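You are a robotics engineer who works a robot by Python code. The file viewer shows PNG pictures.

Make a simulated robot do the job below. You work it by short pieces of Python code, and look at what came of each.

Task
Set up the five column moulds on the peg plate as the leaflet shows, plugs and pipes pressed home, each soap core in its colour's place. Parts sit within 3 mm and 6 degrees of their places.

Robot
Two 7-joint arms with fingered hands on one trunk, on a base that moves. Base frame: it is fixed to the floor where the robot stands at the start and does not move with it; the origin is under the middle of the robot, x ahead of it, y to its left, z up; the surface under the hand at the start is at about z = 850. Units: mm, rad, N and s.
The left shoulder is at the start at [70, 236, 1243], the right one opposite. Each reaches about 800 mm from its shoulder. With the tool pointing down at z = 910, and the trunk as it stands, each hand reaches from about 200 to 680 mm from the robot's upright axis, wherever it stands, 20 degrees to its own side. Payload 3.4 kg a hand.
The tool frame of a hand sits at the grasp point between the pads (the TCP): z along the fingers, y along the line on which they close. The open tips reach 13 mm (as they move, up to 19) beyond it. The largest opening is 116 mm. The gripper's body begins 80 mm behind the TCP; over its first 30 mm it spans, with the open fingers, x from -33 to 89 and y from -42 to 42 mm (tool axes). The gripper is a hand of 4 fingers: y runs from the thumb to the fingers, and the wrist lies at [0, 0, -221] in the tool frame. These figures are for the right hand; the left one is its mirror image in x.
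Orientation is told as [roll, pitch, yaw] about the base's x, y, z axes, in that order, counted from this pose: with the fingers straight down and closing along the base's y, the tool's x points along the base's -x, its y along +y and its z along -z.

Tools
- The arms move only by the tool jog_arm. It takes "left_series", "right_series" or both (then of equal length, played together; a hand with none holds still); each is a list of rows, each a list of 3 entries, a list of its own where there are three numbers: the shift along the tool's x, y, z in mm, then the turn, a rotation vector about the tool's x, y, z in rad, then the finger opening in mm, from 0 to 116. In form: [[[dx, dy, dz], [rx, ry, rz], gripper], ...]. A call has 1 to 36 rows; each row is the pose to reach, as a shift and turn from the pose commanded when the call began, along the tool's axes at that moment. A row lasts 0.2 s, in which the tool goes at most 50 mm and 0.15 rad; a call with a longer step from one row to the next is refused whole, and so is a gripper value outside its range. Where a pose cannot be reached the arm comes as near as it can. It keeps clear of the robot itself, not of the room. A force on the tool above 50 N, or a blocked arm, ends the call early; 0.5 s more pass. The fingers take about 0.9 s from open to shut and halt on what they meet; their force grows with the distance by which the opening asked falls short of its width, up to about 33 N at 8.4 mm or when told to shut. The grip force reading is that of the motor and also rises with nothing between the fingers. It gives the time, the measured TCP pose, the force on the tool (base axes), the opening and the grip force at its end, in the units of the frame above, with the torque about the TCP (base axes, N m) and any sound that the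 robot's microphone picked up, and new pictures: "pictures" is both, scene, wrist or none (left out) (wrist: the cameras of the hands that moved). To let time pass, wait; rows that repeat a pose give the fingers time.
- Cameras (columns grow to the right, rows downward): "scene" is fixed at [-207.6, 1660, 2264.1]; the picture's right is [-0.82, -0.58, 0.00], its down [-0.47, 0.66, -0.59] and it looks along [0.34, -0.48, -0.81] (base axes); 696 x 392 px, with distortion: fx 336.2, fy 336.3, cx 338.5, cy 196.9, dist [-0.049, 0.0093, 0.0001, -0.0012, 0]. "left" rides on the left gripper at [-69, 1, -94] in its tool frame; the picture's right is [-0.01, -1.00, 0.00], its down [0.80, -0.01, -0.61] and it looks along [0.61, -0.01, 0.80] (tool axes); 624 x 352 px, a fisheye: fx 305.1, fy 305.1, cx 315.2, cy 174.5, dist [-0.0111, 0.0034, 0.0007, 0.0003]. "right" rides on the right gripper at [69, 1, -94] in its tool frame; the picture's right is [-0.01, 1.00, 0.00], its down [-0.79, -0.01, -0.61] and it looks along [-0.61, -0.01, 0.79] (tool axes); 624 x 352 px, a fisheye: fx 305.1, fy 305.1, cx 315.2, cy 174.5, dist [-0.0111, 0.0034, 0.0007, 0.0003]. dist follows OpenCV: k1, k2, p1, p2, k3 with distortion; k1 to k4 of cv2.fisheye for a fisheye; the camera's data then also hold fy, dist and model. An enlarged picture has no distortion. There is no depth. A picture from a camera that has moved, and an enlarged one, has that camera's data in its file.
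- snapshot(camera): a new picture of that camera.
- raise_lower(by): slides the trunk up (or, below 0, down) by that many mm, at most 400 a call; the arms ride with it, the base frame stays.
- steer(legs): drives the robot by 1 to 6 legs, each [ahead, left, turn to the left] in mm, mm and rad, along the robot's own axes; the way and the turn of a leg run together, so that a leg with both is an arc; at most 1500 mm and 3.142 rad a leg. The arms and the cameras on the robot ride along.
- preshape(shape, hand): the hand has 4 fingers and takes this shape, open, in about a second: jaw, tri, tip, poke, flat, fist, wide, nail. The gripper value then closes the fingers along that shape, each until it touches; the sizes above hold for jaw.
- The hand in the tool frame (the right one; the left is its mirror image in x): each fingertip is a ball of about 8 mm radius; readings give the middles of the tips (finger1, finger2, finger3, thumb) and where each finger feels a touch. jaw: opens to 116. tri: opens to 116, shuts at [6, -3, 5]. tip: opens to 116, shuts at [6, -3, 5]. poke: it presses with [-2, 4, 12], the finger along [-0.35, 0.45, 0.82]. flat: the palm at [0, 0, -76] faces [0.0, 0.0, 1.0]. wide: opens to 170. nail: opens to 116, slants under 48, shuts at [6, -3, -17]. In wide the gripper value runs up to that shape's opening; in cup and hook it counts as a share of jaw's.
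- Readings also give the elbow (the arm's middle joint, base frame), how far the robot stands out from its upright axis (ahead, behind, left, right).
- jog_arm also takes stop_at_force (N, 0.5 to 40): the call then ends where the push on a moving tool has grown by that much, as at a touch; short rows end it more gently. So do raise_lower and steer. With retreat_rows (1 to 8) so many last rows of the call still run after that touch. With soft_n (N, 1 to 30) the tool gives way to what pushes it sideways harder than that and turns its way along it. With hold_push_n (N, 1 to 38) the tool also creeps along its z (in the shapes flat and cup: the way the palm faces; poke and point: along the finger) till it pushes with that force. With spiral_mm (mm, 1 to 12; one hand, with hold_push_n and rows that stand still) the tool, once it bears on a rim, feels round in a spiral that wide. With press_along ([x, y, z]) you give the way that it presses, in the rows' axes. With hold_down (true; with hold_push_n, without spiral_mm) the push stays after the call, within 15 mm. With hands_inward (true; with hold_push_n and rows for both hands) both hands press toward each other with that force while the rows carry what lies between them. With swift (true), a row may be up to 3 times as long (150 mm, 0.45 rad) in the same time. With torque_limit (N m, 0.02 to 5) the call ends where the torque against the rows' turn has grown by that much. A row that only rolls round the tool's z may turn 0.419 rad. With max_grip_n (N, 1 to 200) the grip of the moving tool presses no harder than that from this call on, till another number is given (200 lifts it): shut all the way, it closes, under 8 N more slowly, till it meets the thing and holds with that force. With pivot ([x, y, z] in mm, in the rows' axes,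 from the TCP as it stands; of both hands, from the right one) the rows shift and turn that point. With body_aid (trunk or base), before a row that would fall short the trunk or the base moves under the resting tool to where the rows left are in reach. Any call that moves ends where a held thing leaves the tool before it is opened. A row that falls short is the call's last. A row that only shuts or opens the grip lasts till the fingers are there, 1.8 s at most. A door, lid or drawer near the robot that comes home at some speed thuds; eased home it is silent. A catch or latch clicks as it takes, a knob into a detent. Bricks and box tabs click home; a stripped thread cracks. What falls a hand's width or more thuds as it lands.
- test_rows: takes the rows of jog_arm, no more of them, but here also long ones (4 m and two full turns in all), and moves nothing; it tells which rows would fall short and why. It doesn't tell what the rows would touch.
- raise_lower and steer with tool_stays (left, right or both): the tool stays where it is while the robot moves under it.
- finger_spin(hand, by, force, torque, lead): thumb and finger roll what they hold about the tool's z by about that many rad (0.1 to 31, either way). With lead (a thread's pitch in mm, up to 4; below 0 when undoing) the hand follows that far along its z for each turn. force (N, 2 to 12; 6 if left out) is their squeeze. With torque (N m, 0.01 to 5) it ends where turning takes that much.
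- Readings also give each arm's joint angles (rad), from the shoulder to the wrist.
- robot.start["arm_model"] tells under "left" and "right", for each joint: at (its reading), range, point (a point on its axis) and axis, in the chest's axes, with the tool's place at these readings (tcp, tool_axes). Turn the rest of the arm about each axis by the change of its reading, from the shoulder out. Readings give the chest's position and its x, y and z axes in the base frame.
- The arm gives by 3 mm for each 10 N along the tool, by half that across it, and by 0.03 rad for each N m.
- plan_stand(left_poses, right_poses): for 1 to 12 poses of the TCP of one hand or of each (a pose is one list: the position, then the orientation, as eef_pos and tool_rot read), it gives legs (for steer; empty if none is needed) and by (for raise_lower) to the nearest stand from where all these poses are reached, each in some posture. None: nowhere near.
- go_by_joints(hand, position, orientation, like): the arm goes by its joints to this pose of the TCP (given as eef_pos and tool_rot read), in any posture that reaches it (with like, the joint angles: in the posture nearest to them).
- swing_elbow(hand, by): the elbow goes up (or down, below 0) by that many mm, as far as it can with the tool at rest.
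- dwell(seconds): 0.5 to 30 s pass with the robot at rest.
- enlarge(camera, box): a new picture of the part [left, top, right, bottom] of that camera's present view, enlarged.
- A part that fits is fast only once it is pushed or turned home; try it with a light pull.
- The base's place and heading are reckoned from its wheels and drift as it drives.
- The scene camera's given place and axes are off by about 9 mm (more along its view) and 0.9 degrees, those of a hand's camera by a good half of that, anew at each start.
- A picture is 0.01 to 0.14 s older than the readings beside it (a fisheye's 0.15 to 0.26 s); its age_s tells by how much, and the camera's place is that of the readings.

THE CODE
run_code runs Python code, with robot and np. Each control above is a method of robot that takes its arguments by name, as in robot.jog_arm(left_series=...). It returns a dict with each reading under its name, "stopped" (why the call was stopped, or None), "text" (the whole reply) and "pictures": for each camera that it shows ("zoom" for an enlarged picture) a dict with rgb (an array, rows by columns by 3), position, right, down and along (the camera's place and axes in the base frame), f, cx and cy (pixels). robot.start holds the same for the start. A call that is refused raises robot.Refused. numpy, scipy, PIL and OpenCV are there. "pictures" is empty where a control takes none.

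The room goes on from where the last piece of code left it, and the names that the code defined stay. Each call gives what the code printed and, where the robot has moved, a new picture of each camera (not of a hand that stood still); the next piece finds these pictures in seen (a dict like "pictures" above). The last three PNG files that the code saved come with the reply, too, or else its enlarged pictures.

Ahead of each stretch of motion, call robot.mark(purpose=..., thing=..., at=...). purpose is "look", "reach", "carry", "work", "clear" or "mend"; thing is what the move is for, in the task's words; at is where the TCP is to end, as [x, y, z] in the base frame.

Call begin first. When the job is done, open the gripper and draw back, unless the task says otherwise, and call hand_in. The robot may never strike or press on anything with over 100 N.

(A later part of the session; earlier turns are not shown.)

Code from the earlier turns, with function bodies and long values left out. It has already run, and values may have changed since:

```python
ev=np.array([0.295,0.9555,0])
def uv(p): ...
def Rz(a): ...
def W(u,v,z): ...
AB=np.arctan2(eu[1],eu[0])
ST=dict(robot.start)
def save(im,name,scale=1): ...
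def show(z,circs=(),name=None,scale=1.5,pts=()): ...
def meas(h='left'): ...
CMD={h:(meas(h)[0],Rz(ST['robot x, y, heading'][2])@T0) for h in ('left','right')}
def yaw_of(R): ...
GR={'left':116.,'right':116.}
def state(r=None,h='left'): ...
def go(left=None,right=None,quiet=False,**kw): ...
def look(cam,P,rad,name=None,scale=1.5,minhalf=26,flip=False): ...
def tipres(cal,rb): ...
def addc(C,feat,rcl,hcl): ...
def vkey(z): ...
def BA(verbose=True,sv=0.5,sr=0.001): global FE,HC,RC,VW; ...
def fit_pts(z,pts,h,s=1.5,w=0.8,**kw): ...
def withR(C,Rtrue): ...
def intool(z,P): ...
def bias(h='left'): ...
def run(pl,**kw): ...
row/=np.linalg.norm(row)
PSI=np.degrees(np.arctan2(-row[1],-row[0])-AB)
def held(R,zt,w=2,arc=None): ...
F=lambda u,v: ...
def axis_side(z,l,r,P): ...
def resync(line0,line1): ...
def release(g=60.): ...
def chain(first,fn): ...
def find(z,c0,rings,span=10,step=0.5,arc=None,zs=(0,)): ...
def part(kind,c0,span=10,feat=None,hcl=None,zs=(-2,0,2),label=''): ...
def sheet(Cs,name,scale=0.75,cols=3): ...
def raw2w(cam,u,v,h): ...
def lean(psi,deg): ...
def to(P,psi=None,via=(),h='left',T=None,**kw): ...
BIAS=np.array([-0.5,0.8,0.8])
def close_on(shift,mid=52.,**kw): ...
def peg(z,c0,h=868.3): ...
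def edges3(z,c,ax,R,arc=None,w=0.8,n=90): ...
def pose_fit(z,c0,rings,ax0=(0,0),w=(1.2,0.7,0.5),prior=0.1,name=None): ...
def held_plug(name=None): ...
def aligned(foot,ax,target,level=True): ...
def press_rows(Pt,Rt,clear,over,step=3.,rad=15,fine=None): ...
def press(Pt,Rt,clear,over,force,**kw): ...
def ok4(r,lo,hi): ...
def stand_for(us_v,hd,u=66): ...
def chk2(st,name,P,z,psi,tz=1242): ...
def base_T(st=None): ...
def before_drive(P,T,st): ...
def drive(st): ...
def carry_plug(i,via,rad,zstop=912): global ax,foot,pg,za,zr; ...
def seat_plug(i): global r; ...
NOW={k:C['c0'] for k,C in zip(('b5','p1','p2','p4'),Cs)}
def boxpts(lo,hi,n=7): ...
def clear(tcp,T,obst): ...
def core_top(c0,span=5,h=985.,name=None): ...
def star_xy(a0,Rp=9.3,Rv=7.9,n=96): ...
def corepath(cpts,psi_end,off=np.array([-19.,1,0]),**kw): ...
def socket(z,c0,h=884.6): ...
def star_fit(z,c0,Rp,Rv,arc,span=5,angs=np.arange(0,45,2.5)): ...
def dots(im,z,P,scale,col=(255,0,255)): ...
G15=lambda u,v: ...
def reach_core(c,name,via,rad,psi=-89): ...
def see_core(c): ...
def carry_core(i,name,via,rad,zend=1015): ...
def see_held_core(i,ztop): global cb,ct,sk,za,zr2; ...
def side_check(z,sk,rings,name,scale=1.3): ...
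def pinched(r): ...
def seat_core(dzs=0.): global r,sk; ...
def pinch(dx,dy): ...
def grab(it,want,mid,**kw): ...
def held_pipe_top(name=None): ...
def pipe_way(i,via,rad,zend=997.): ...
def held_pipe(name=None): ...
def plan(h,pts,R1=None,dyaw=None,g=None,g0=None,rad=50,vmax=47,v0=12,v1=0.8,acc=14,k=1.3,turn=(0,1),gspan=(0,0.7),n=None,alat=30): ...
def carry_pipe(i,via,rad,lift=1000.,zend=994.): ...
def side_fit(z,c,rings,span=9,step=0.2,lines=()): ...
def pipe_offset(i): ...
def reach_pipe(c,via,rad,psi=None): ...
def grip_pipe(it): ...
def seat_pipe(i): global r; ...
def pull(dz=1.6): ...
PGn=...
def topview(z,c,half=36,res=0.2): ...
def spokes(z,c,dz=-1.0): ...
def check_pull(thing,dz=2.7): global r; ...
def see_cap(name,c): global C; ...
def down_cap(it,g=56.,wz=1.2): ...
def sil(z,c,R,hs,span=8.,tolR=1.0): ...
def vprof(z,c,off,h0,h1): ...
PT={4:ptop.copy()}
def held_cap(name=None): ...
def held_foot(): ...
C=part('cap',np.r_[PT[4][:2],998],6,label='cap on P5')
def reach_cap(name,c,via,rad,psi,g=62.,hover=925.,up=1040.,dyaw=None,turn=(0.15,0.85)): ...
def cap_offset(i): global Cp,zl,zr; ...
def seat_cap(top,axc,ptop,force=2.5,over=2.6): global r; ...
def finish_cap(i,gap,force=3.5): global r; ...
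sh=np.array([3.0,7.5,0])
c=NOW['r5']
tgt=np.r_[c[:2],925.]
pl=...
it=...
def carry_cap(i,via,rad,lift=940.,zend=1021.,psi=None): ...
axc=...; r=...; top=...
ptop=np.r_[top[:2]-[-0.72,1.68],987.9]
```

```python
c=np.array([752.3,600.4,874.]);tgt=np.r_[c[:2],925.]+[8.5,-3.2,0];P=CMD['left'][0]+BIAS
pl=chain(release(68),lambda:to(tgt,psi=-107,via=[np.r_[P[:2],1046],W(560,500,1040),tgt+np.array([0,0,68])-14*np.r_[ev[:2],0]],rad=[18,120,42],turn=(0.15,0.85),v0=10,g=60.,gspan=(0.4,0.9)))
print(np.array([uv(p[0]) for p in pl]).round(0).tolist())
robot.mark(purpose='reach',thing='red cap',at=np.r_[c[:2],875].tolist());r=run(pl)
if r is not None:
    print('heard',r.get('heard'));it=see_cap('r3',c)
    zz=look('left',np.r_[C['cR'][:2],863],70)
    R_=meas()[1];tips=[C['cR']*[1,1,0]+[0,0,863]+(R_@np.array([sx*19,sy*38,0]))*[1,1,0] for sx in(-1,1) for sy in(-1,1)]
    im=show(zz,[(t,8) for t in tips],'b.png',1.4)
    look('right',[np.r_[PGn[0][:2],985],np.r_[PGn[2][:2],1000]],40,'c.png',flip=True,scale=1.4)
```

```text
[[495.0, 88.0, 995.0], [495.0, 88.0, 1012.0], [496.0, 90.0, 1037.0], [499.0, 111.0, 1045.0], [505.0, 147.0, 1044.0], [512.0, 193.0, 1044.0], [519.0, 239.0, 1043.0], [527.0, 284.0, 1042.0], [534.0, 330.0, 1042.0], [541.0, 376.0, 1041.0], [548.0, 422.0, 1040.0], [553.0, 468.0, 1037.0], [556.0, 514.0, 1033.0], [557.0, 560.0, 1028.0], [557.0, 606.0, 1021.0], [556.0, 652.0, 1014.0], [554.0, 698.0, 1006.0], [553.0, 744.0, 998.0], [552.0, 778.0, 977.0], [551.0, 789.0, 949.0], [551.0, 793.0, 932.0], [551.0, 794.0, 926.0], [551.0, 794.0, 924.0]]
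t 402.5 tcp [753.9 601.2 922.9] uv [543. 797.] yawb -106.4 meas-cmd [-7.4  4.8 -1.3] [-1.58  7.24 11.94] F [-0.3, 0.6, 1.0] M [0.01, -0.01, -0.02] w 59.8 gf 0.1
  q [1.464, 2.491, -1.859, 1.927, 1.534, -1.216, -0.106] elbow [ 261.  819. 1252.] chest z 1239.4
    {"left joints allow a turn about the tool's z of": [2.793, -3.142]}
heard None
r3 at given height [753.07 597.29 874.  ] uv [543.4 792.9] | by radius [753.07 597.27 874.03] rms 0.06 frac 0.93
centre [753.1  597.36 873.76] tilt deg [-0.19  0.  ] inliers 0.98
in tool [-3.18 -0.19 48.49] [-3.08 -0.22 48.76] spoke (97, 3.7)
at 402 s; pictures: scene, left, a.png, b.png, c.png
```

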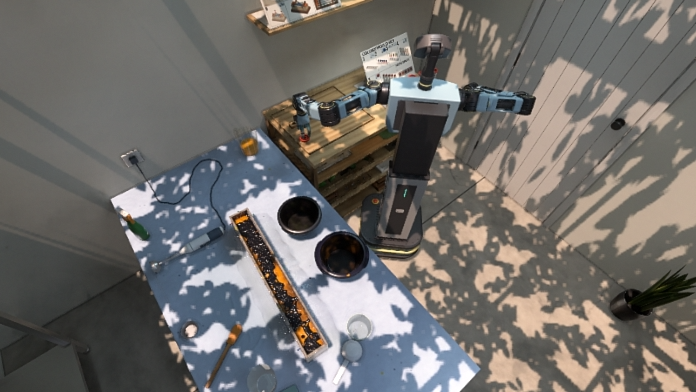

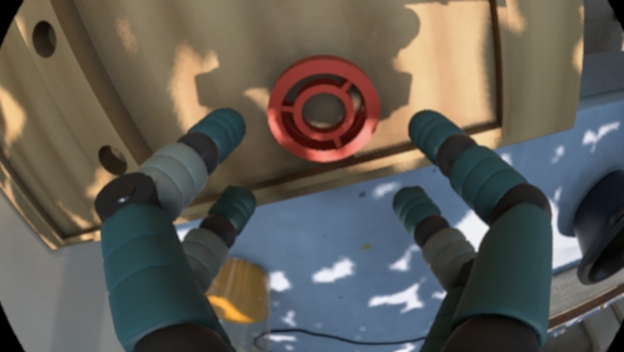

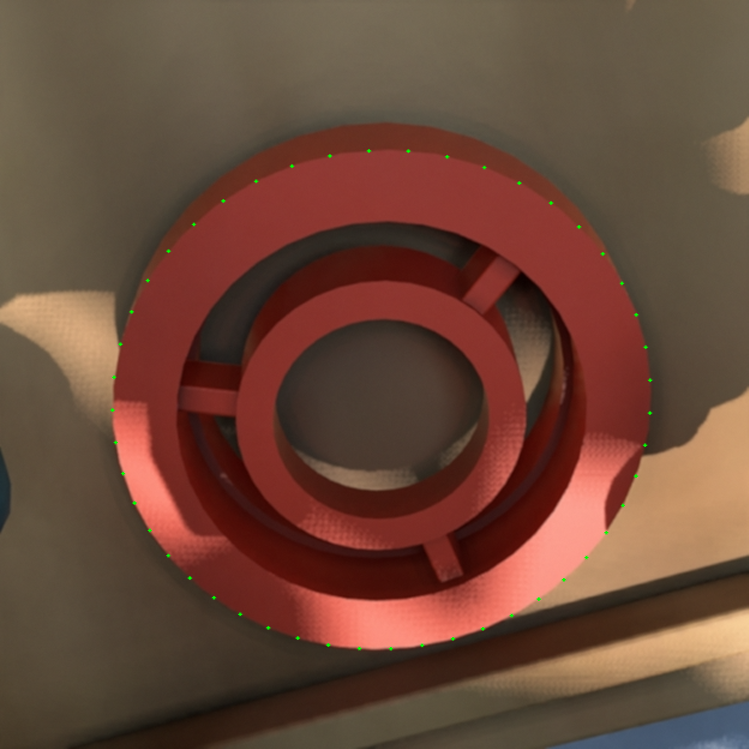

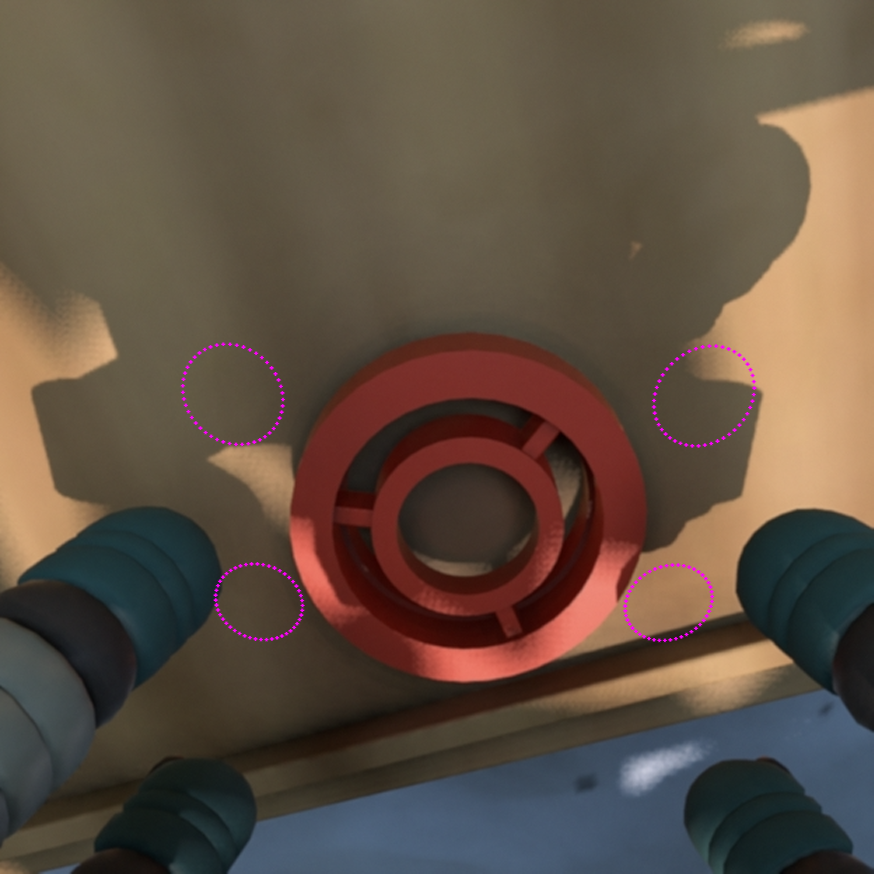

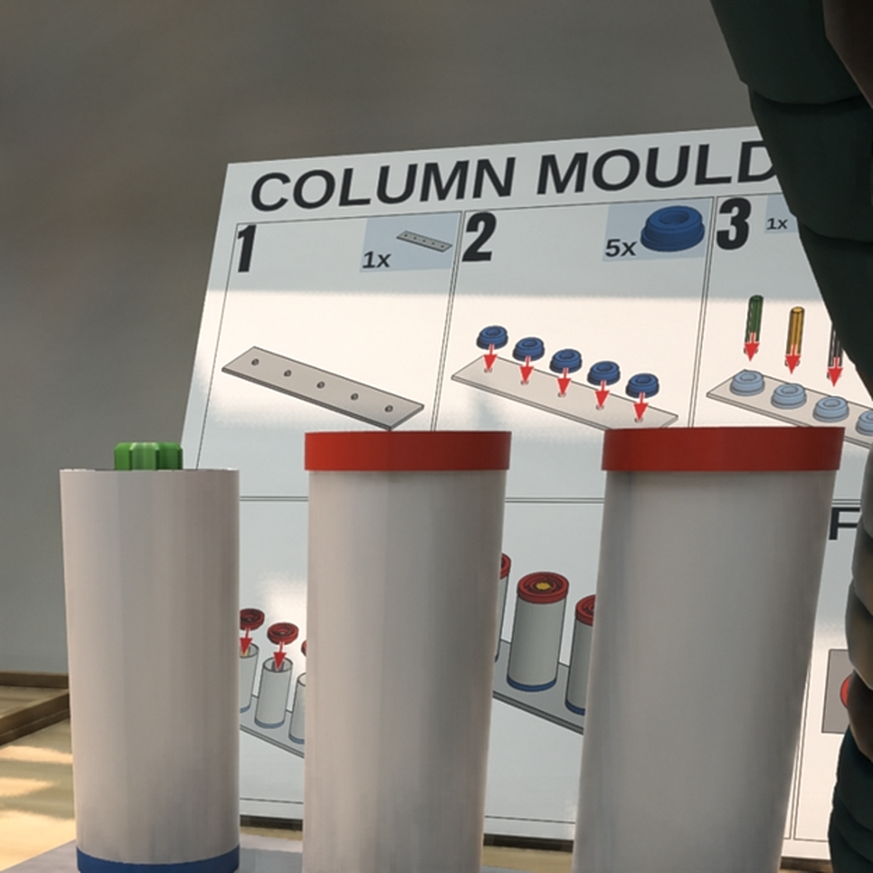

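```python
robot.mark(purpose='reach',thing='red cap',at=np.r_[C['cR'][:2],875].tolist())
r=grab(it,[-0.2,0.4,0.0],56,max_grip_n=6)
top,axc=held_cap()
PGn[0][:2]=[533.4,15.6]
if ok4(r,37,44) and all(t is not None for t in r['left_touch']):
    r=carry_cap(0,[W(560,480,1042)],[100],lift=940.,psi=PSI+36.6)
    if r is not None: top,axc,ptop,e1=cap_offset(0)
```

```text
t 405.2 tcp [751.1 598.9 875.1] uv [541. 794.] yawb -106.4 meas-cmd [-8.04  4.72 -0.61] [-1.58  7.24 11.94] F [-0.2, -1.0, 0.7] M [0.04, 0.01, 0.0] w 39.7 gf 4.7
  q [1.443, 2.407, -2.014, 1.871, 1.51, -1.044, -0.079] elbow [ 280.  818. 1252.] chest z 1241.3
    {'left_touch': [[-14.7, 22.8, 4.8], [15.2, 24.1, 4.3], [14.9, -23.7, 5.3], [-15.1, -21.7, 4.6]], "left joints allow a turn about the tool's z of": [2.793, -3.142]}
centre [751.39 599.43 874.01] tilt deg [-0.1 -0.2] inliers 0.96
cap in tool [ 0.54  0.16 -0.18]
21
[[550.0, 792.0, 887.0], [550.0, 792.0, 910.0], [550.0, 785.0, 935.0], [551.0, 761.0, 949.0], [552.0, 724.0, 961.0], [554.0, 682.0, 975.0], [555.0, 640.0, 989.0], [557.0, 598.0, 1002.0], [558.0, 556.0, 1016.0], [557.0, 513.0, 1027.0], [555.0, 469.0, 1035.0], [550.0, 425.0, 1040.0], [543.0, 381.0, 1041.0], [535.0, 338.0, 1041.0], [527.0, 294.0, 1041.0], [519.0, 251.0, 1041.0], [512.0, 214.0, 1041.0], [508.0, 189.0, 1034.0], [506.0, 177.0, 1025.0], [506.0, 173.0, 1021.0], [506.0, 172.0, 1020.0]]
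t 410.6 tcp [ 533.    14.1 1020.7] uv [505. 171.] yawb -60.5 meas-cmd [-0.9 -0.7  0.5] [0.75 5.88 9.23] F [-0.5, -0.2, 0.0] M [-0.01, -0.02, 0.02] w 38.8 gf 5.8
  q [1.44, 0.588, -1.396, 1.646, 1.471, -1.674, 2.306] elbow [ 543.  476. 1214.] chest z 1240.3
    {'left_touch': [[-15.7, 22.3, 4.7], [15.0, 24.1, 3.7], [14.1, -22.9, 5.4], [-16.1, -21.5, 4.6]], "left joints allow a turn about the tool's z of": [5.236, -0.698]}
centre [ 532.81   15.31 1020.83] tilt deg [-0.27 -0.15] inliers 0.89
cap in tool [ 0.35  0.41 -0.15]
pipe top (array([534. ,  15.2, 988.5]), 'R 28.05 rms 0.06 frac 1.00')
left: by the rim, cap-pipe [-1.19  0.11 32.33]
side: pipe 1.00 (R 28.20) spigot 5.20 (R 25.18) core 0.75 (R 10.65) e1 [ 0.11 -0.99  0.  ] pipe top [(np.float64(986.9), np.float32(20.4))] cap edges [(np.float64(999.68), np.float32(21.8)), (np.float64(1000.38), np.float32(10.8)), (np.float64(1006.83), np.float32(4.3)), (np.float64(1008.53), np.float32(12.2)), (np.float64(1018.63), np.float32(13.9))]
along e1: left -0.24 side 4.18
at 411 s; pictures: scene, left, a.png, b.png
```

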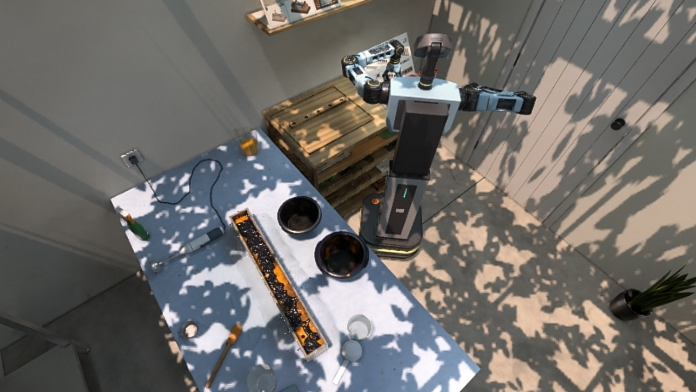

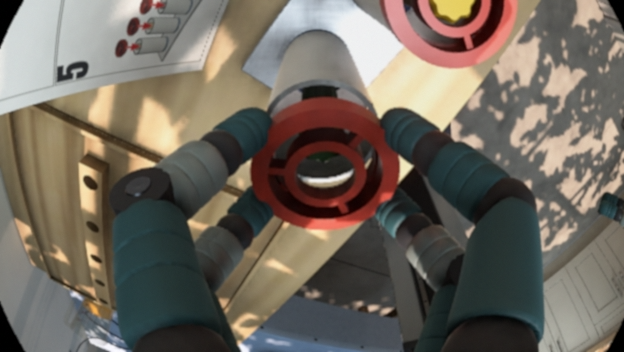

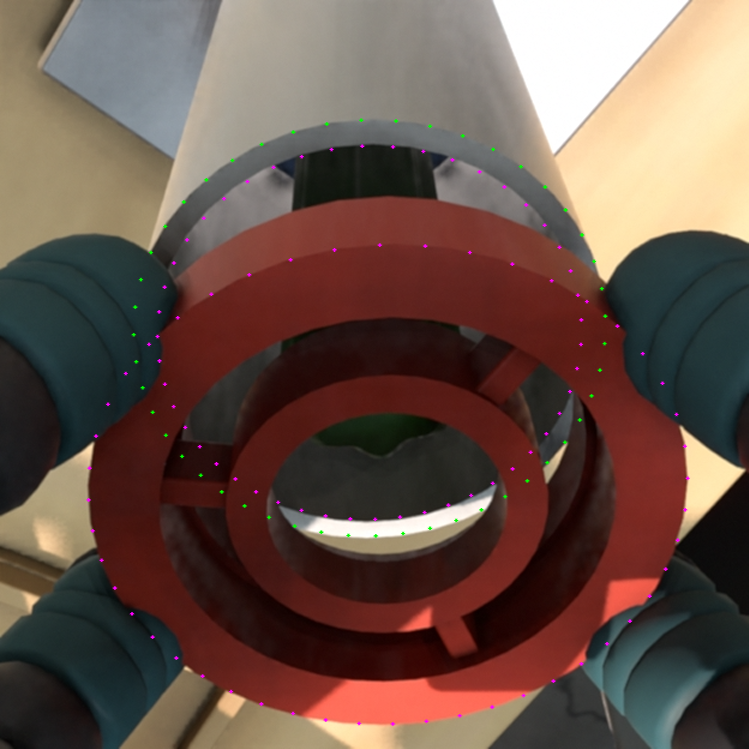

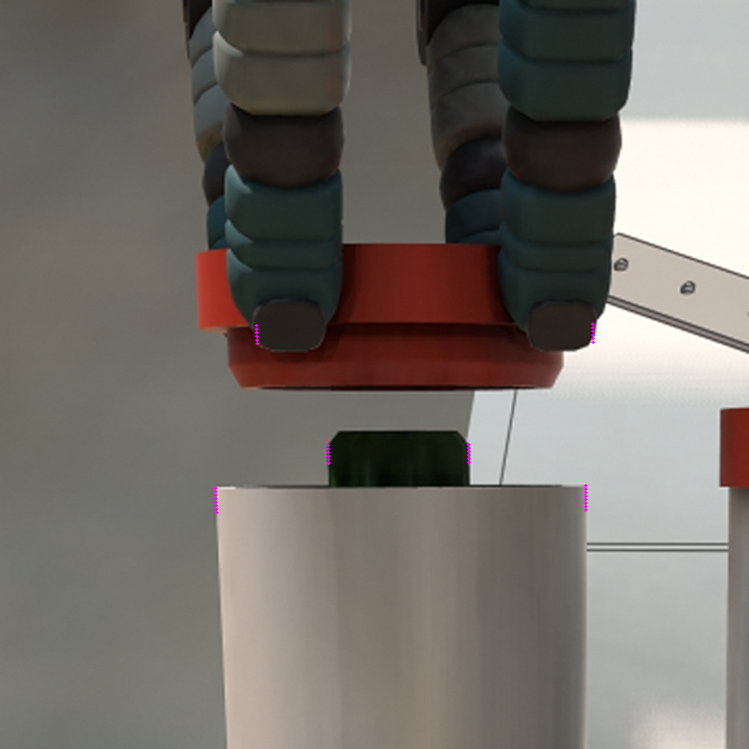

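```python
ptop=np.r_[top[:2]-[-1.15,0.18],988.6];PT[0]=ptop.copy()
seat_cap(top,axc,ptop,force=3.0,over=2.2)
```

```text
t 412.6 tcp [533.7  15.6 997.2] uv [505. 172.] yawb -60.5 meas-cmd [-1.35  0.98  0.93] [-1.21  5.46  9.22] F [0.3, 0.5, 2.1] M [0.0, -0.04, -0.01] w 40.2 gf 6.2
  q [1.4, 0.59, -1.415, 1.642, 1.435, -1.634, 2.3] elbow [ 541.  479. 1205.] chest z 1240.4
    {'left_touch': [[-15.1, 22.9, 4.3], [15.2, 24.3, 3.8], [14.9, -23.3, 4.6], [-14.8, -21.9, 3.6]], "left joints allow a turn about the tool's z of": [5.236, -0.698], 'heard': 'pop'}
went 23.5 of 21.731517343472206 heard pop
at 413 s; pictures: scene, left, a.png, b.png
```

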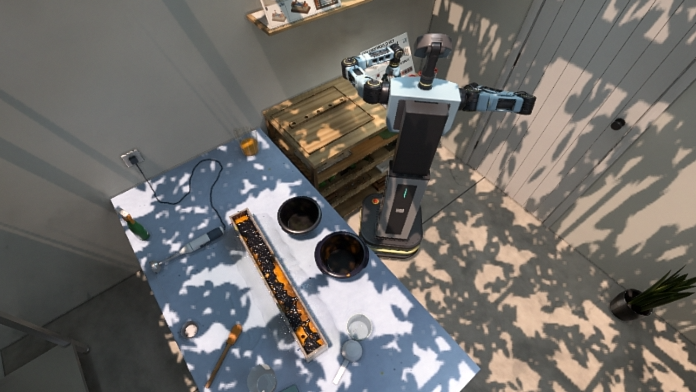

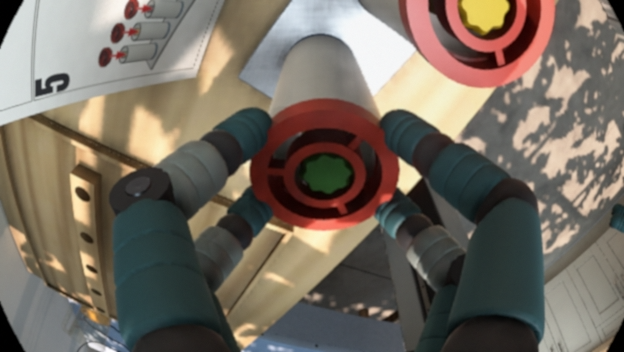

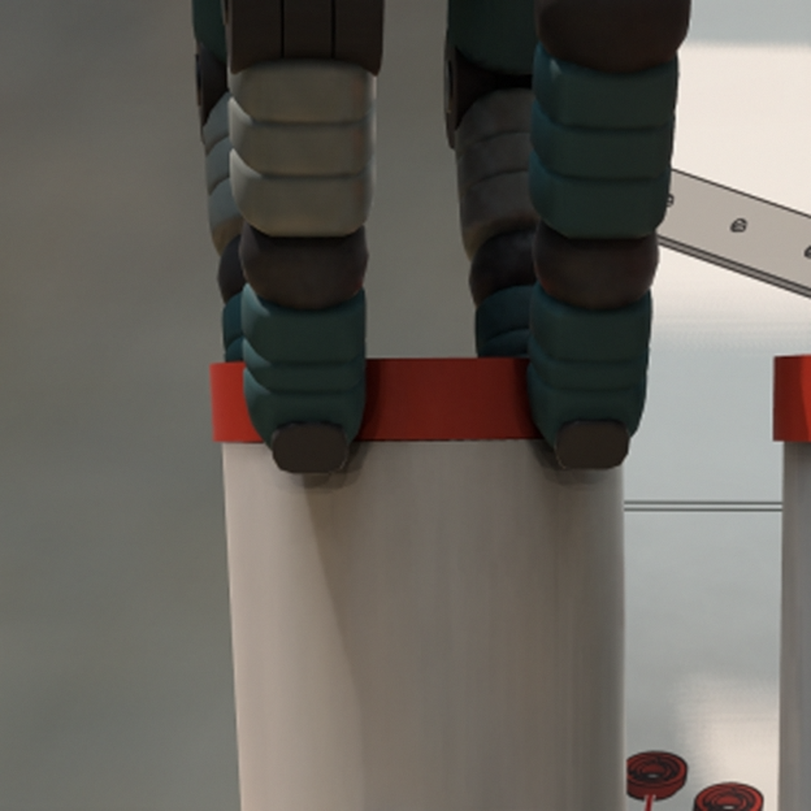

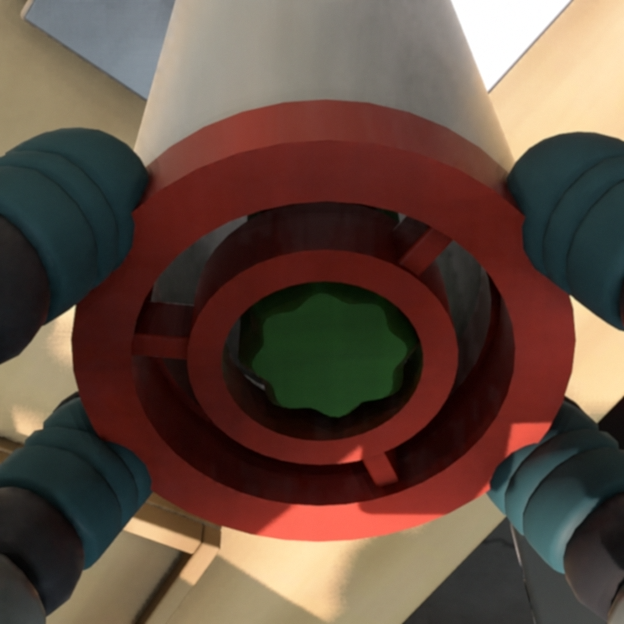

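```python
P=CMD['left'][0]+BIAS;tgt=P-[0,0,34.]
pl=chain(release(76),lambda:to(tgt,psi=PSI,turn=(0,0.8),v0=5,v1=3))
print(len(pl),[round(p[0][2]) for p in pl])
robot.mark(purpose='mend',thing='pipe',at=tgt.tolist());r=run(pl);print('heard',r.get('heard'))
C=part('cap',np.r_[PT[0][:2],998.5],6,label='cap on P1');it=intool(C['z'],C['cR']);print('in tool',it);show(C['z'],[C],'a.png',1.2)
zq=look('right',[np.r_[PGn[0][:2],862],np.r_[PGn[1][:2],885]],36,'b.png',flip=True,scale=1.4)
```

```text
7 [996, 990, 985, 980, 975, 968, 962]
t 415.5 tcp [534.   14.5 962.7] uv [506. 171.] yawb -97.1 meas-cmd [-1.05 -0.12  0.43] [ 0.93  4.89 10.01] F [0.5, -0.1, 0.7] M [0.03, 0.0, -0.01] w 74.6 gf 0.0
  q [1.374, 0.59, -1.48, 1.625, 1.41, -1.555, 1.656] elbow [ 543.  477. 1193.] chest z 1237.6
    {"left joints allow a turn about the tool's z of": [4.538, -1.396]}
heard None
cap on P1 at given height [532.21  15.26 998.5 ] uv [504.  171.6] | by radius [532.59  16.32 997.61] rms 0.08 frac 0.95
in tool [  0.06  -0.3  -35.  ]
at 416 s; pictures: scene, left, a.png, b.png
```

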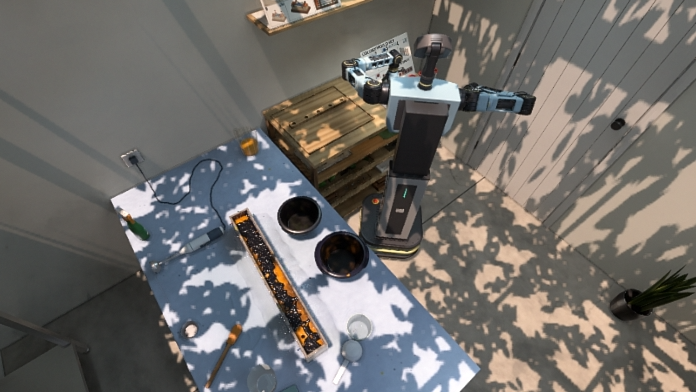

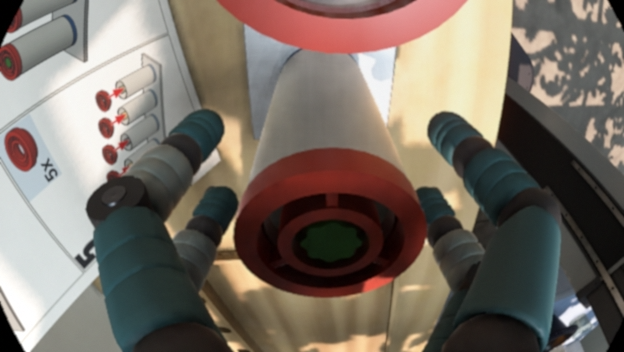

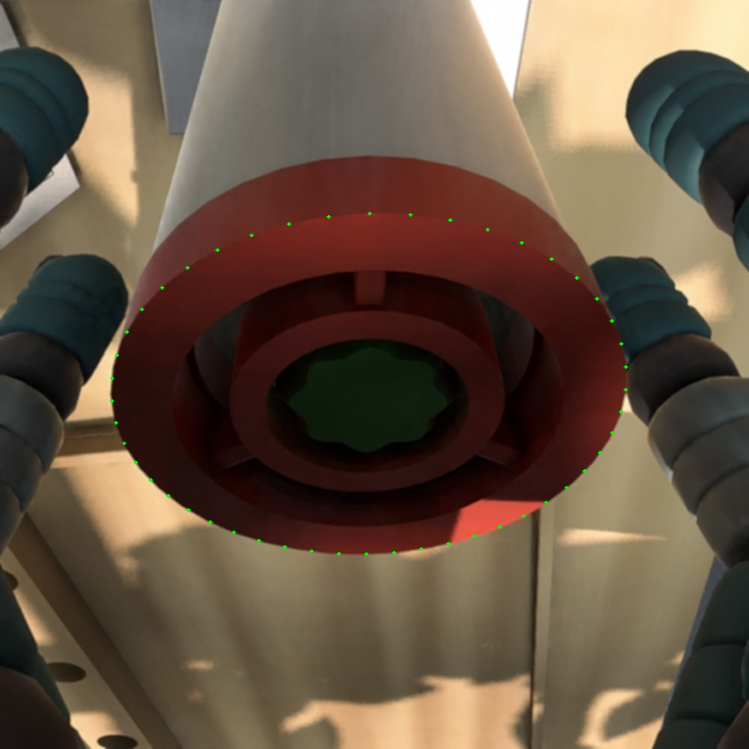

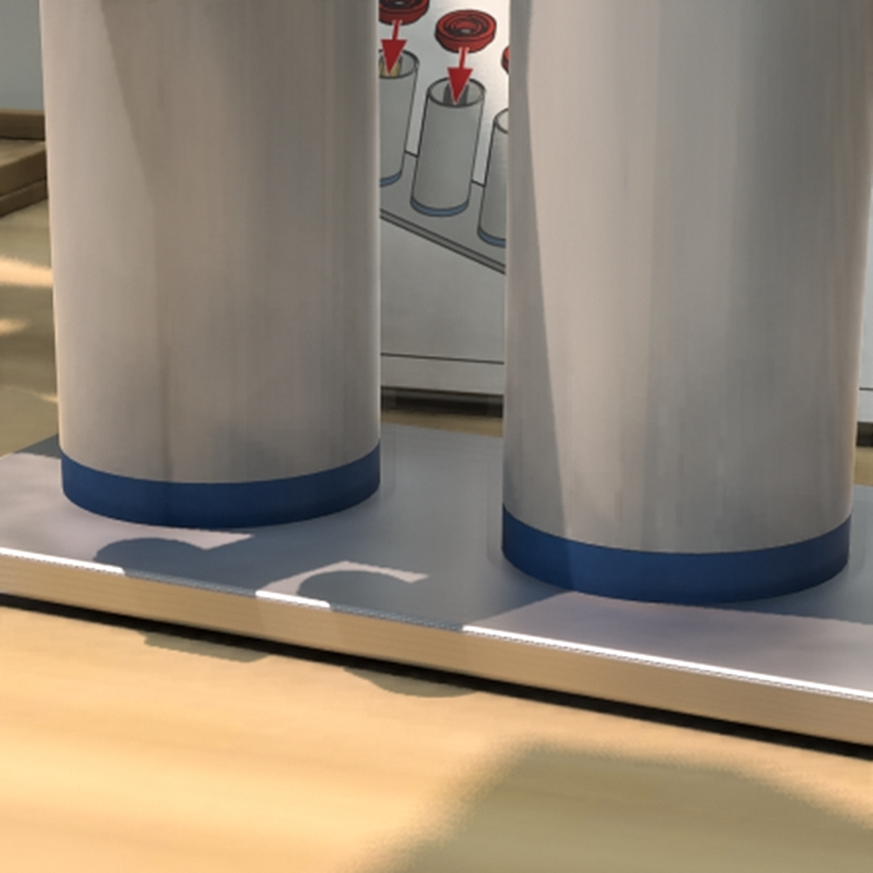

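```python
robot.mark(purpose='mend',thing='pipe',at=meas()[0].tolist())
r=close_on([-1.0,-0.7,0],mid=60.,max_grip_n=14);print('heard',r.get('heard'))
z0=look('right',[np.r_[PGn[0][:2],862],np.r_[PGn[0][:2],880]],34)
r=pull(1.3);state(r)
z1=look('right',[np.r_[PGn[0][:2],862],np.r_[PGn[0][:2],880]],34)
save(np.hstack([z0['rgb'][::-1,::-1],z1['rgb'][::-1,::-1]]),'a.png')
```

```text
t 417.6 tcp [533.3  15.6 963.5] uv [505. 172.] yawb -97.1 meas-cmd [-0.69  1.59  1.23] [ 0.93  4.89 10.01] F [0.4, 0.3, -1.3] M [-0.03, 0.01, 0.01] w 37.4 gf 14.7
  q [1.374, 0.586, -1.48, 1.623, 1.408, -1.557, 1.658] elbow [ 541.  479. 1195.] chest z 1237.6
    {'left_touch': [[-15.3, 23.0, 4.6], [14.6, 23.7, 4.8], [14.9, -21.6, 3.5], [-15.8, -20.7, 4.7]], "left joints allow a turn about the tool's z of": [4.538, -1.396]}
heard None
pull: mean force [-0.34, -0.02, 0.03] rose 0.3 None
t 418.3 tcp [533.   16.2 963.8] uv [505. 173.] yawb -97.1 meas-cmd [-1.04  2.16  0.23] [ 0.93  4.89 10.01] F [1.0, -0.7, 0.1] M [0.0, 0.0, -0.03] w 37.3 gf 13.1
  q [1.375, 0.586, -1.478, 1.625, 1.41, -1.559, 1.658] elbow [ 541.  479. 1195.] chest z 1237.6
    {'left_mean force': [-0.34, -0.02, 0.03], 'left_touch': [[-15.1, 23.0, 5.3], [15.0, 24.1, 4.8], [15.4, -22.0, 3.6], [-16.2, -20.5, 3.7]], 'right_mean force': [0.42, 0.08, 0.4], "left joints allow a turn about the tool's z of": [4.538, -1.396]}
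at 418 s; pictures: scene, left, a.png
```

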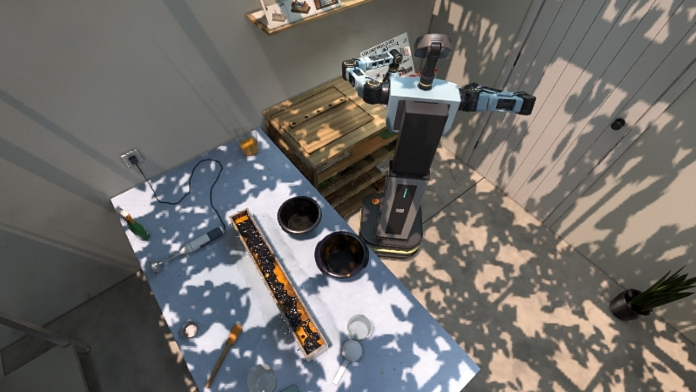

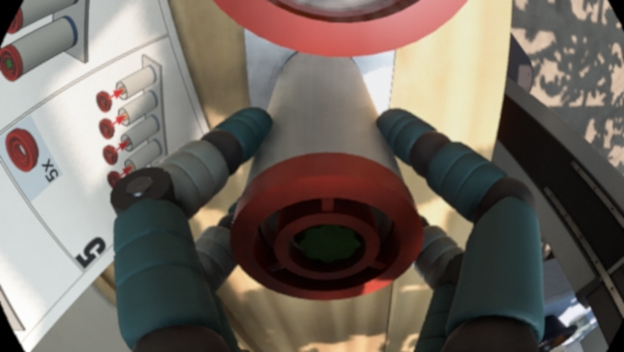

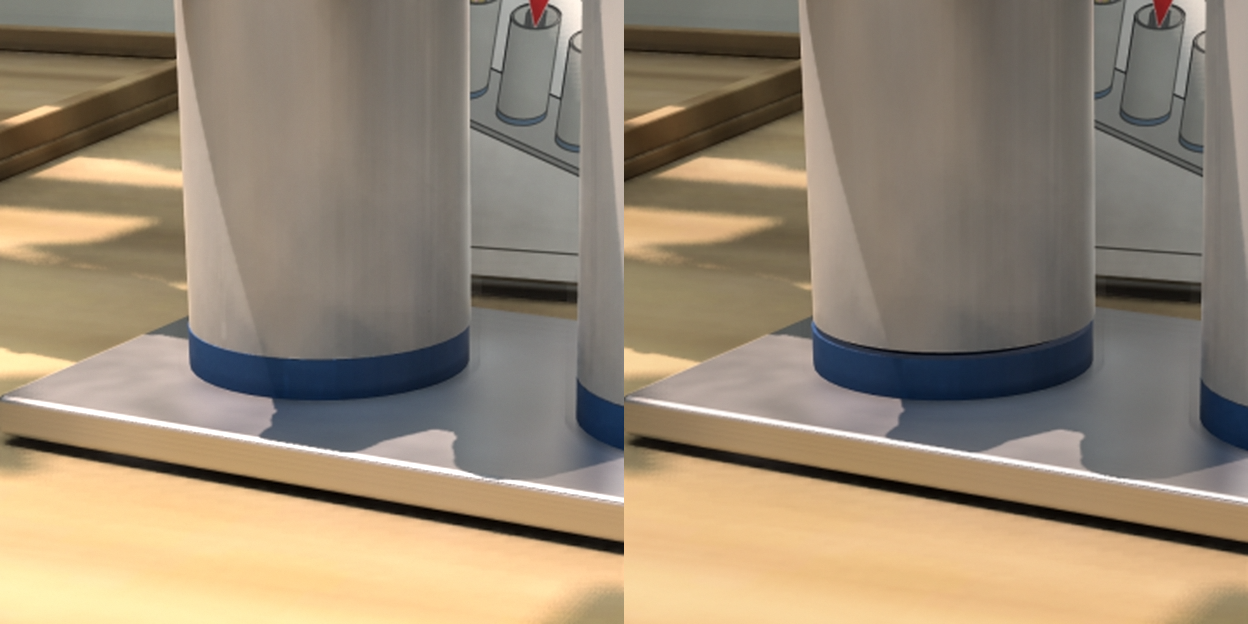

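```python
Pc,Rc=CMD['left'];P1=Pc+[0,0,22.]
pl=plan('left',[P1],vmax=7,v0=5,v1=2)
robot.mark(purpose='mend',thing='pipe',at=(P1+BIAS).tolist());r=run(pl,max_grip_n=200);print('heard',r.get('heard'))
cb,ax,zb,Cb=held_foot();tp=pipe_offset(0);print(tp)
```

```text
t 419.6 tcp [533.3  16.6 985. ] uv [505. 173.] yawb -97.1 meas-cmd [-0.74  2.56 -0.57] [ 0.93  4.89 10.01] F [0.1, 0.3, -0.9] M [-0.01, 0.0, 0.03] w 36.8 gf 32.9
  q [1.403, 0.592, -1.45, 1.641, 1.438, -1.602, 1.665] elbow [ 541.  475. 1200.] chest z 1237.6
    {'left_touch': [[-16.4, 22.5, 4.7], [15.7, 23.5, 3.4], [15.2, -21.4, 4.1], [-16.8, -19.5, 2.7]], "left joints allow a turn about the tool's z of": [4.538, -1.396]}
heard None
centre [ 533.93   15.66 1022.49] tilt deg [0.79 0.3 ] inliers 0.96
  cap top [  0.98   1.35 -36.35] foot [-0.63  0.52 94.16] frac 0.98 tilt [0.82 0.46]
flange foot (array([532.7 ,  14.39, 861.05]), 'R 28.05 rms 0.04 frac 1.00')
left alone [ 0.63 -0.22 -7.39] side view adds 0.0 across, -0.31 in height -> offset [ 0.67 -0.22]
[532.74  14.39 884.91]
at 420 s; pictures: scene, left, a.png, b.png
```

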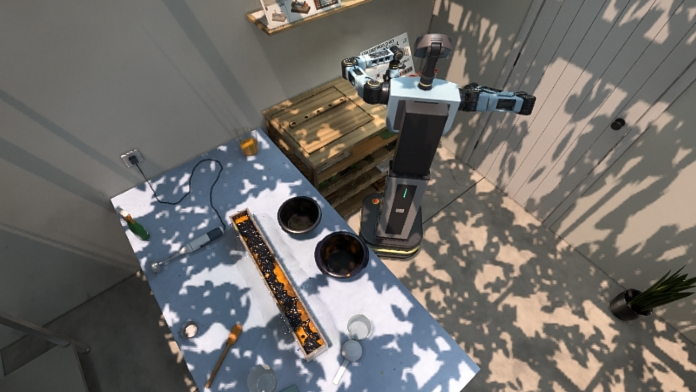

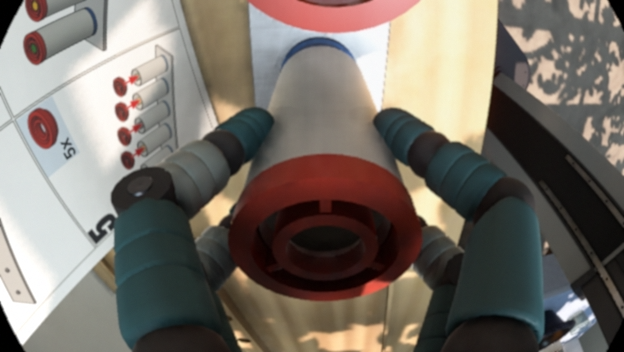

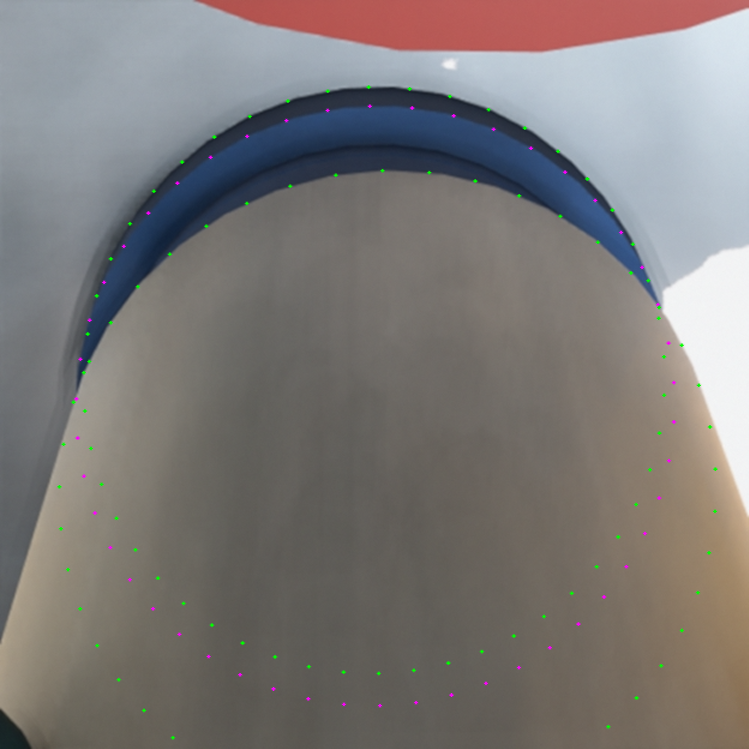

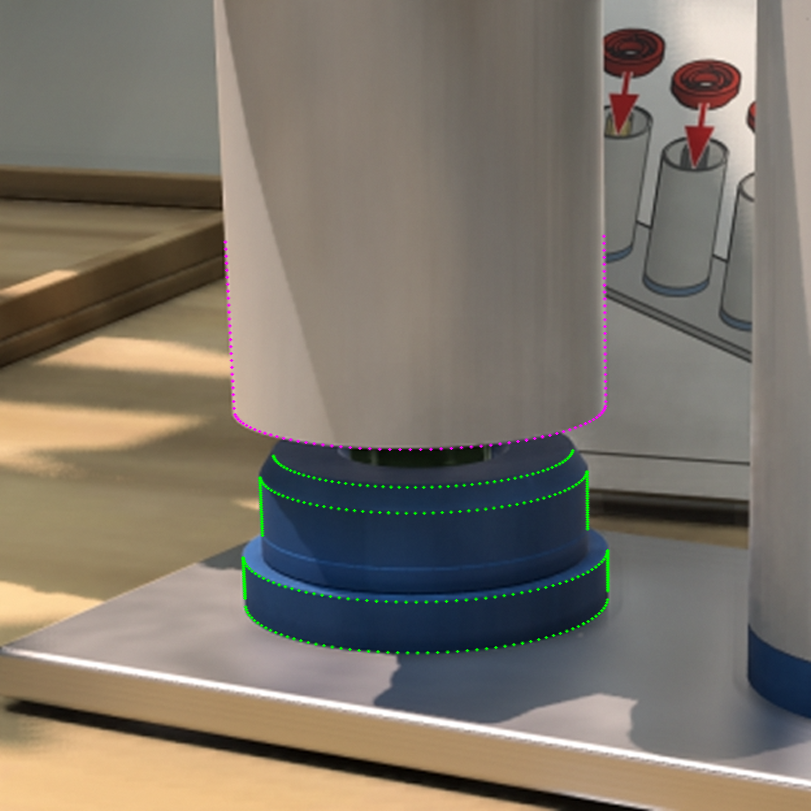

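```python
ax2=np.r_[np.radians([0.72,0.25]),1.];ax2/=np.linalg.norm(ax2)
Pt,Rt=aligned(cb,ax2,tp-[0,0,15.8],level=True);z0=meas()[0][2];want=CMD['left'][0][2]-Pt[2]
robot.mark(purpose='mend',thing='pipe',at=(Pt+BIAS).tolist())
g=GR['left'];pl=[(Pt+[0,0,s],Rt,g) for s in (want-2,18,15,12,8,5,2,-1,-4,-6.5,-8.5)]
r=run(pl,stop_at_force=24)
if r is not None and r['stopped']: resync(Pt+[0,0,50],Pt)
print('went',z0-meas()[0][2],'of',want,r.get('heard'))
look('right',[np.r_[PGn[0][:2],862],np.r_[PGn[0][:2],1000]],36,'a.png',flip=True,scale=1.6)
zq=look('left',np.r_[PT[0][:2],999],36,'b.png',scale=1.0)
```

```text
t 422.2 tcp [533.1  15.4 961.5] uv [505. 172.] yawb -97.1 meas-cmd [-0.43  1.99  7.3 ] [-3.93  4.45  9.01] F [1.2, 3.6, 14.7] M [0.12, 0.0, -0.02] w 36.8 gf 33.2
  q [1.363, 0.574, -1.475, 1.614, 1.389, -1.564, 1.66] elbow [ 538.  475. 1192.] chest z 1237.9
    {'left_touch': [[-16.0, 22.5, 4.0], [16.1, 24.1, 3.4], [15.4, -22.1, 4.6], [-17.2, -20.3, 2.2]], "left joints allow a turn about the tool's z of": [4.538, -1.396], 'heard': 'snap'}
went 23.5 of 22.867407068291868 snap
at 422 s; pictures: scene, left, a.png, b.png
```

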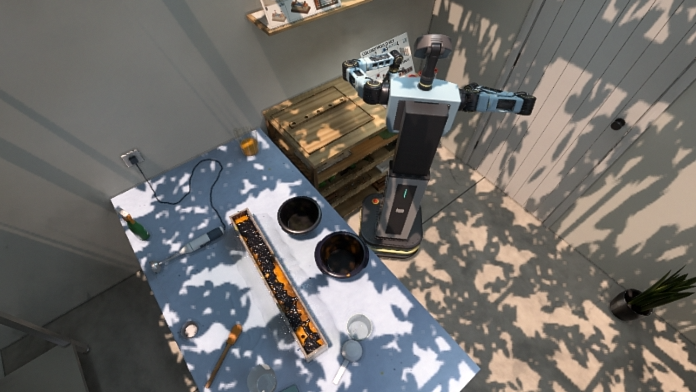

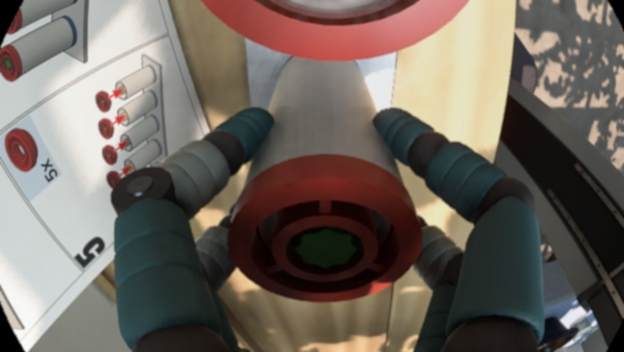

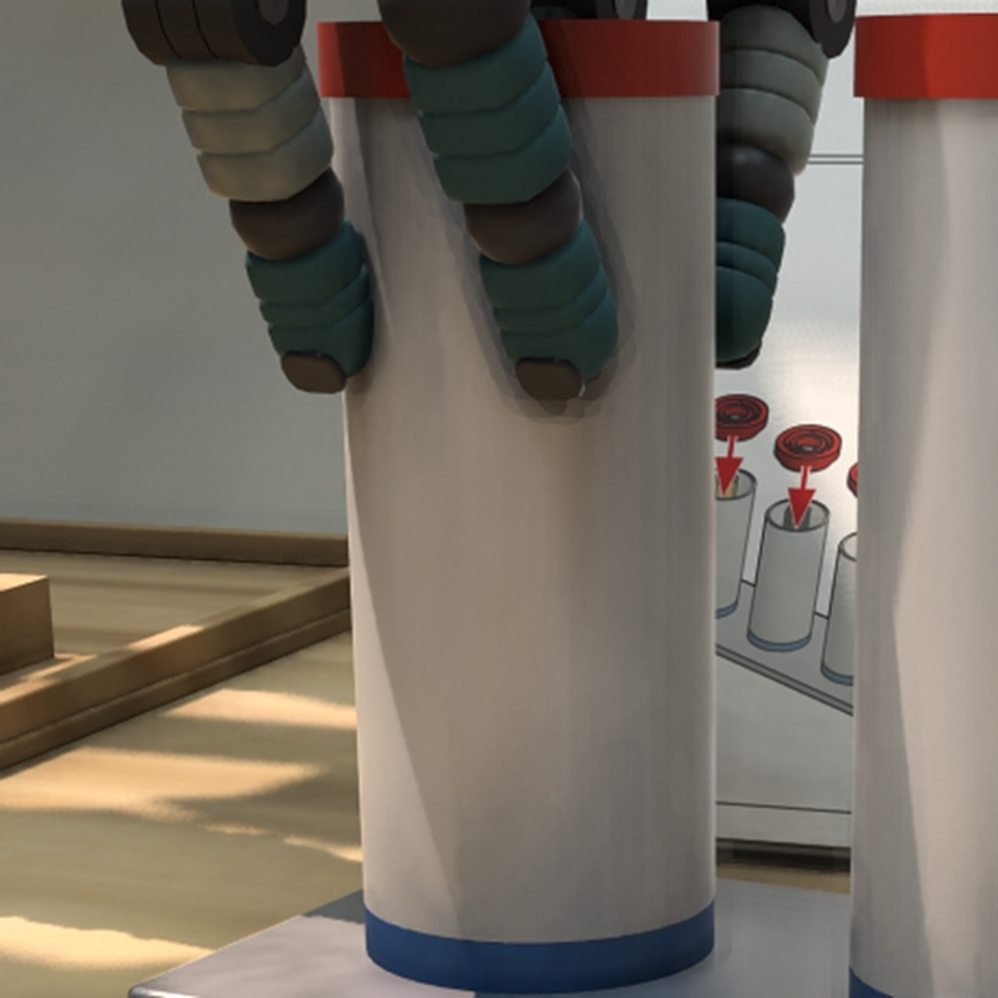

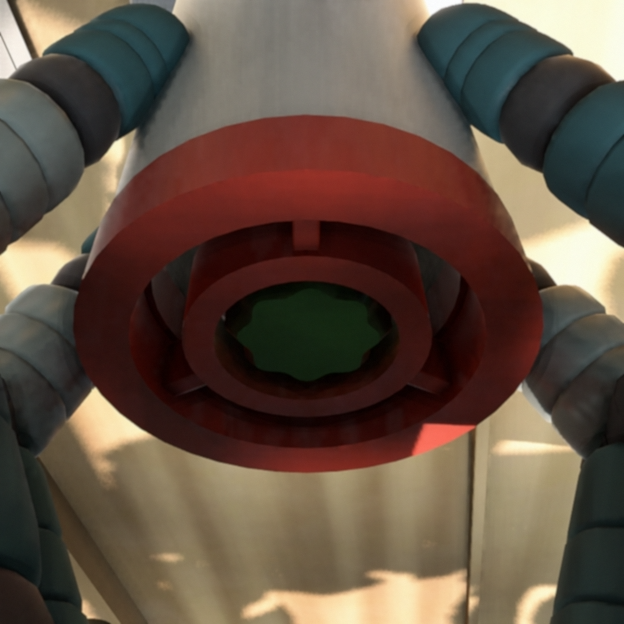

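```python
def step_up(dz,k=0.2):
    Pc,Rc=CMD['left'];F=np.array(ST['left_wrist_force']);lat=np.where(abs(F[:2])>0.8,k*F[:2],0)
    r=go([(Pc+np.r_[lat,dz],Rc,GR['left'])]*3,quiet=True);print('F',r['left_wrist_force'],'mean',r['left_mean force'],'M',r['left_moment'],'z',meas()[0][2],r.get('heard'));return r
robot.mark(purpose='work',thing='pipe',at=meas()[0].tolist())
r=step_up(6.8)
for k in range(4):
    Fz=r['left_wrist_force'][2]
    if r.get('heard') or Fz<-2.8: break
    r=step_up(float(np.clip(0.25*(Fz+3.6),0.5,1.5)))
z0=look('right',[np.r_[PGn[0][:2],862],np.r_[PGn[0][:2],880]],34,'a.png',flip=True,scale=1.3)
```

```text
F [0.5, 1.0, 2.1] mean [-0.34, 2.71, 4.44] M [0.02, 0.01, -0.02] z 961.8 None
F [1.5, 2.2, -1.1] mean [1.49, 1.6, -0.86] M [0.02, -0.01, 0.04] z 961.9 None
F [-0.7, -3.6, -4.8] mean [-0.45, -2.82, -3.79] M [-0.01, -0.04, 0.01] z 962.0 None
at 425 s; pictures: scene, a.png
```

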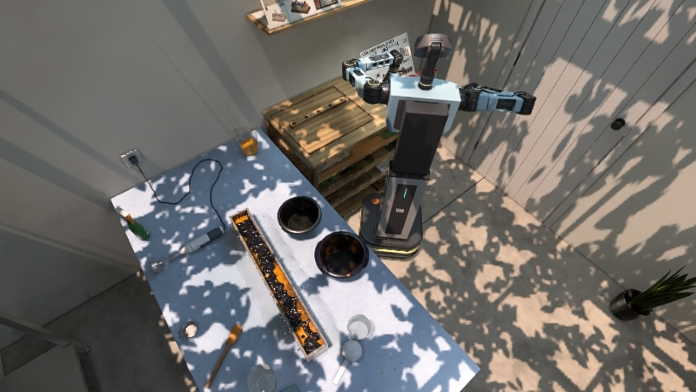

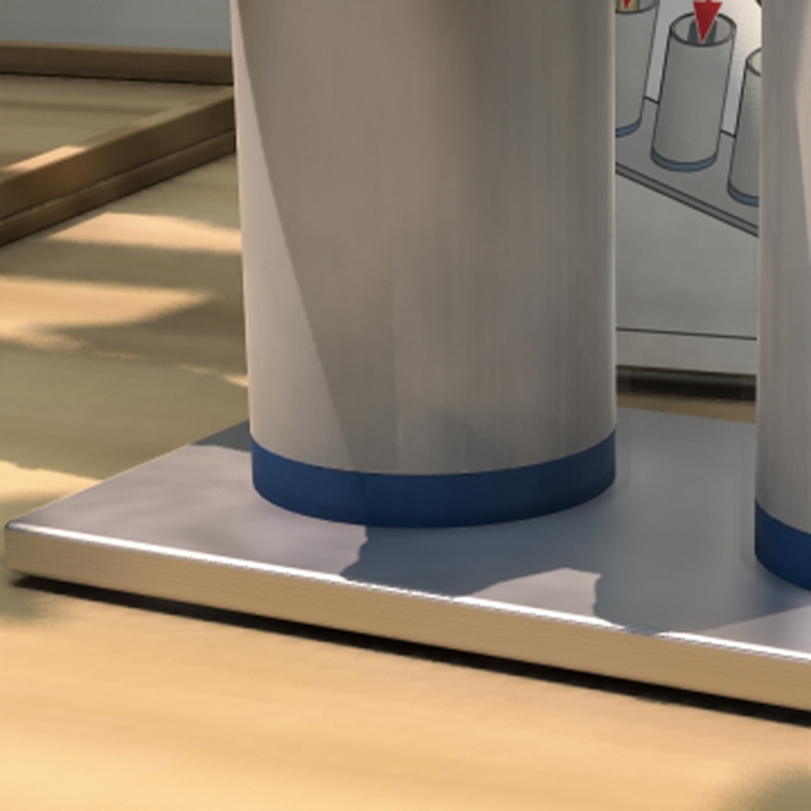

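```python
Pc,Rc=CMD['left'];P1=Pc+[-0.05,-0.3,-1.3]
robot.mark(purpose='clear',thing='pipe',at=(P1+BIAS).tolist())
r=go([(P1,Rc,0.),(P1,Rc,0.),(P1,Rc,78.)]);print('heard',r.get('heard'))
C=part('cap',np.r_[PT[0][:2],998],6,label='cap on P1');print(intool(C['z'],C['cR']))
z0=look('right',[np.r_[PGn[0][:2],862],np.r_[PGn[0][:2],880]],34,'a.png',flip=True,scale=1.3)
```

```text
t 427.3 tcp [533.3  15.7 961.8] uv [505. 172.] yawb -97.0 meas-cmd [-0.72  1.23  0.05] [-0.87  6.34 11.03] F [-0.1, 0.2, 0.5] M [0.02, -0.04, -0.03] w 78.4 gf 0.0
  q [1.363, 0.581, -1.47, 1.628, 1.391, -1.569, 1.665] elbow [ 542.  474. 1191.] chest z 1238.0
    {'left_mean force': [0.05, -0.57, -0.17], 'right_mean force': [-0.02, 0.1, 0.03], "left joints allow a turn about the tool's z of": [4.538, -1.396]}
heard None
cap on P1 at given height [533.39  16.81 998.  ] uv [504.7 173.4] | by radius [532.67  15.04 999.47] rms 0.07 frac 0.97
[  0.67   1.29 -36.86]
at 427 s; pictures: scene, left, a.png
```

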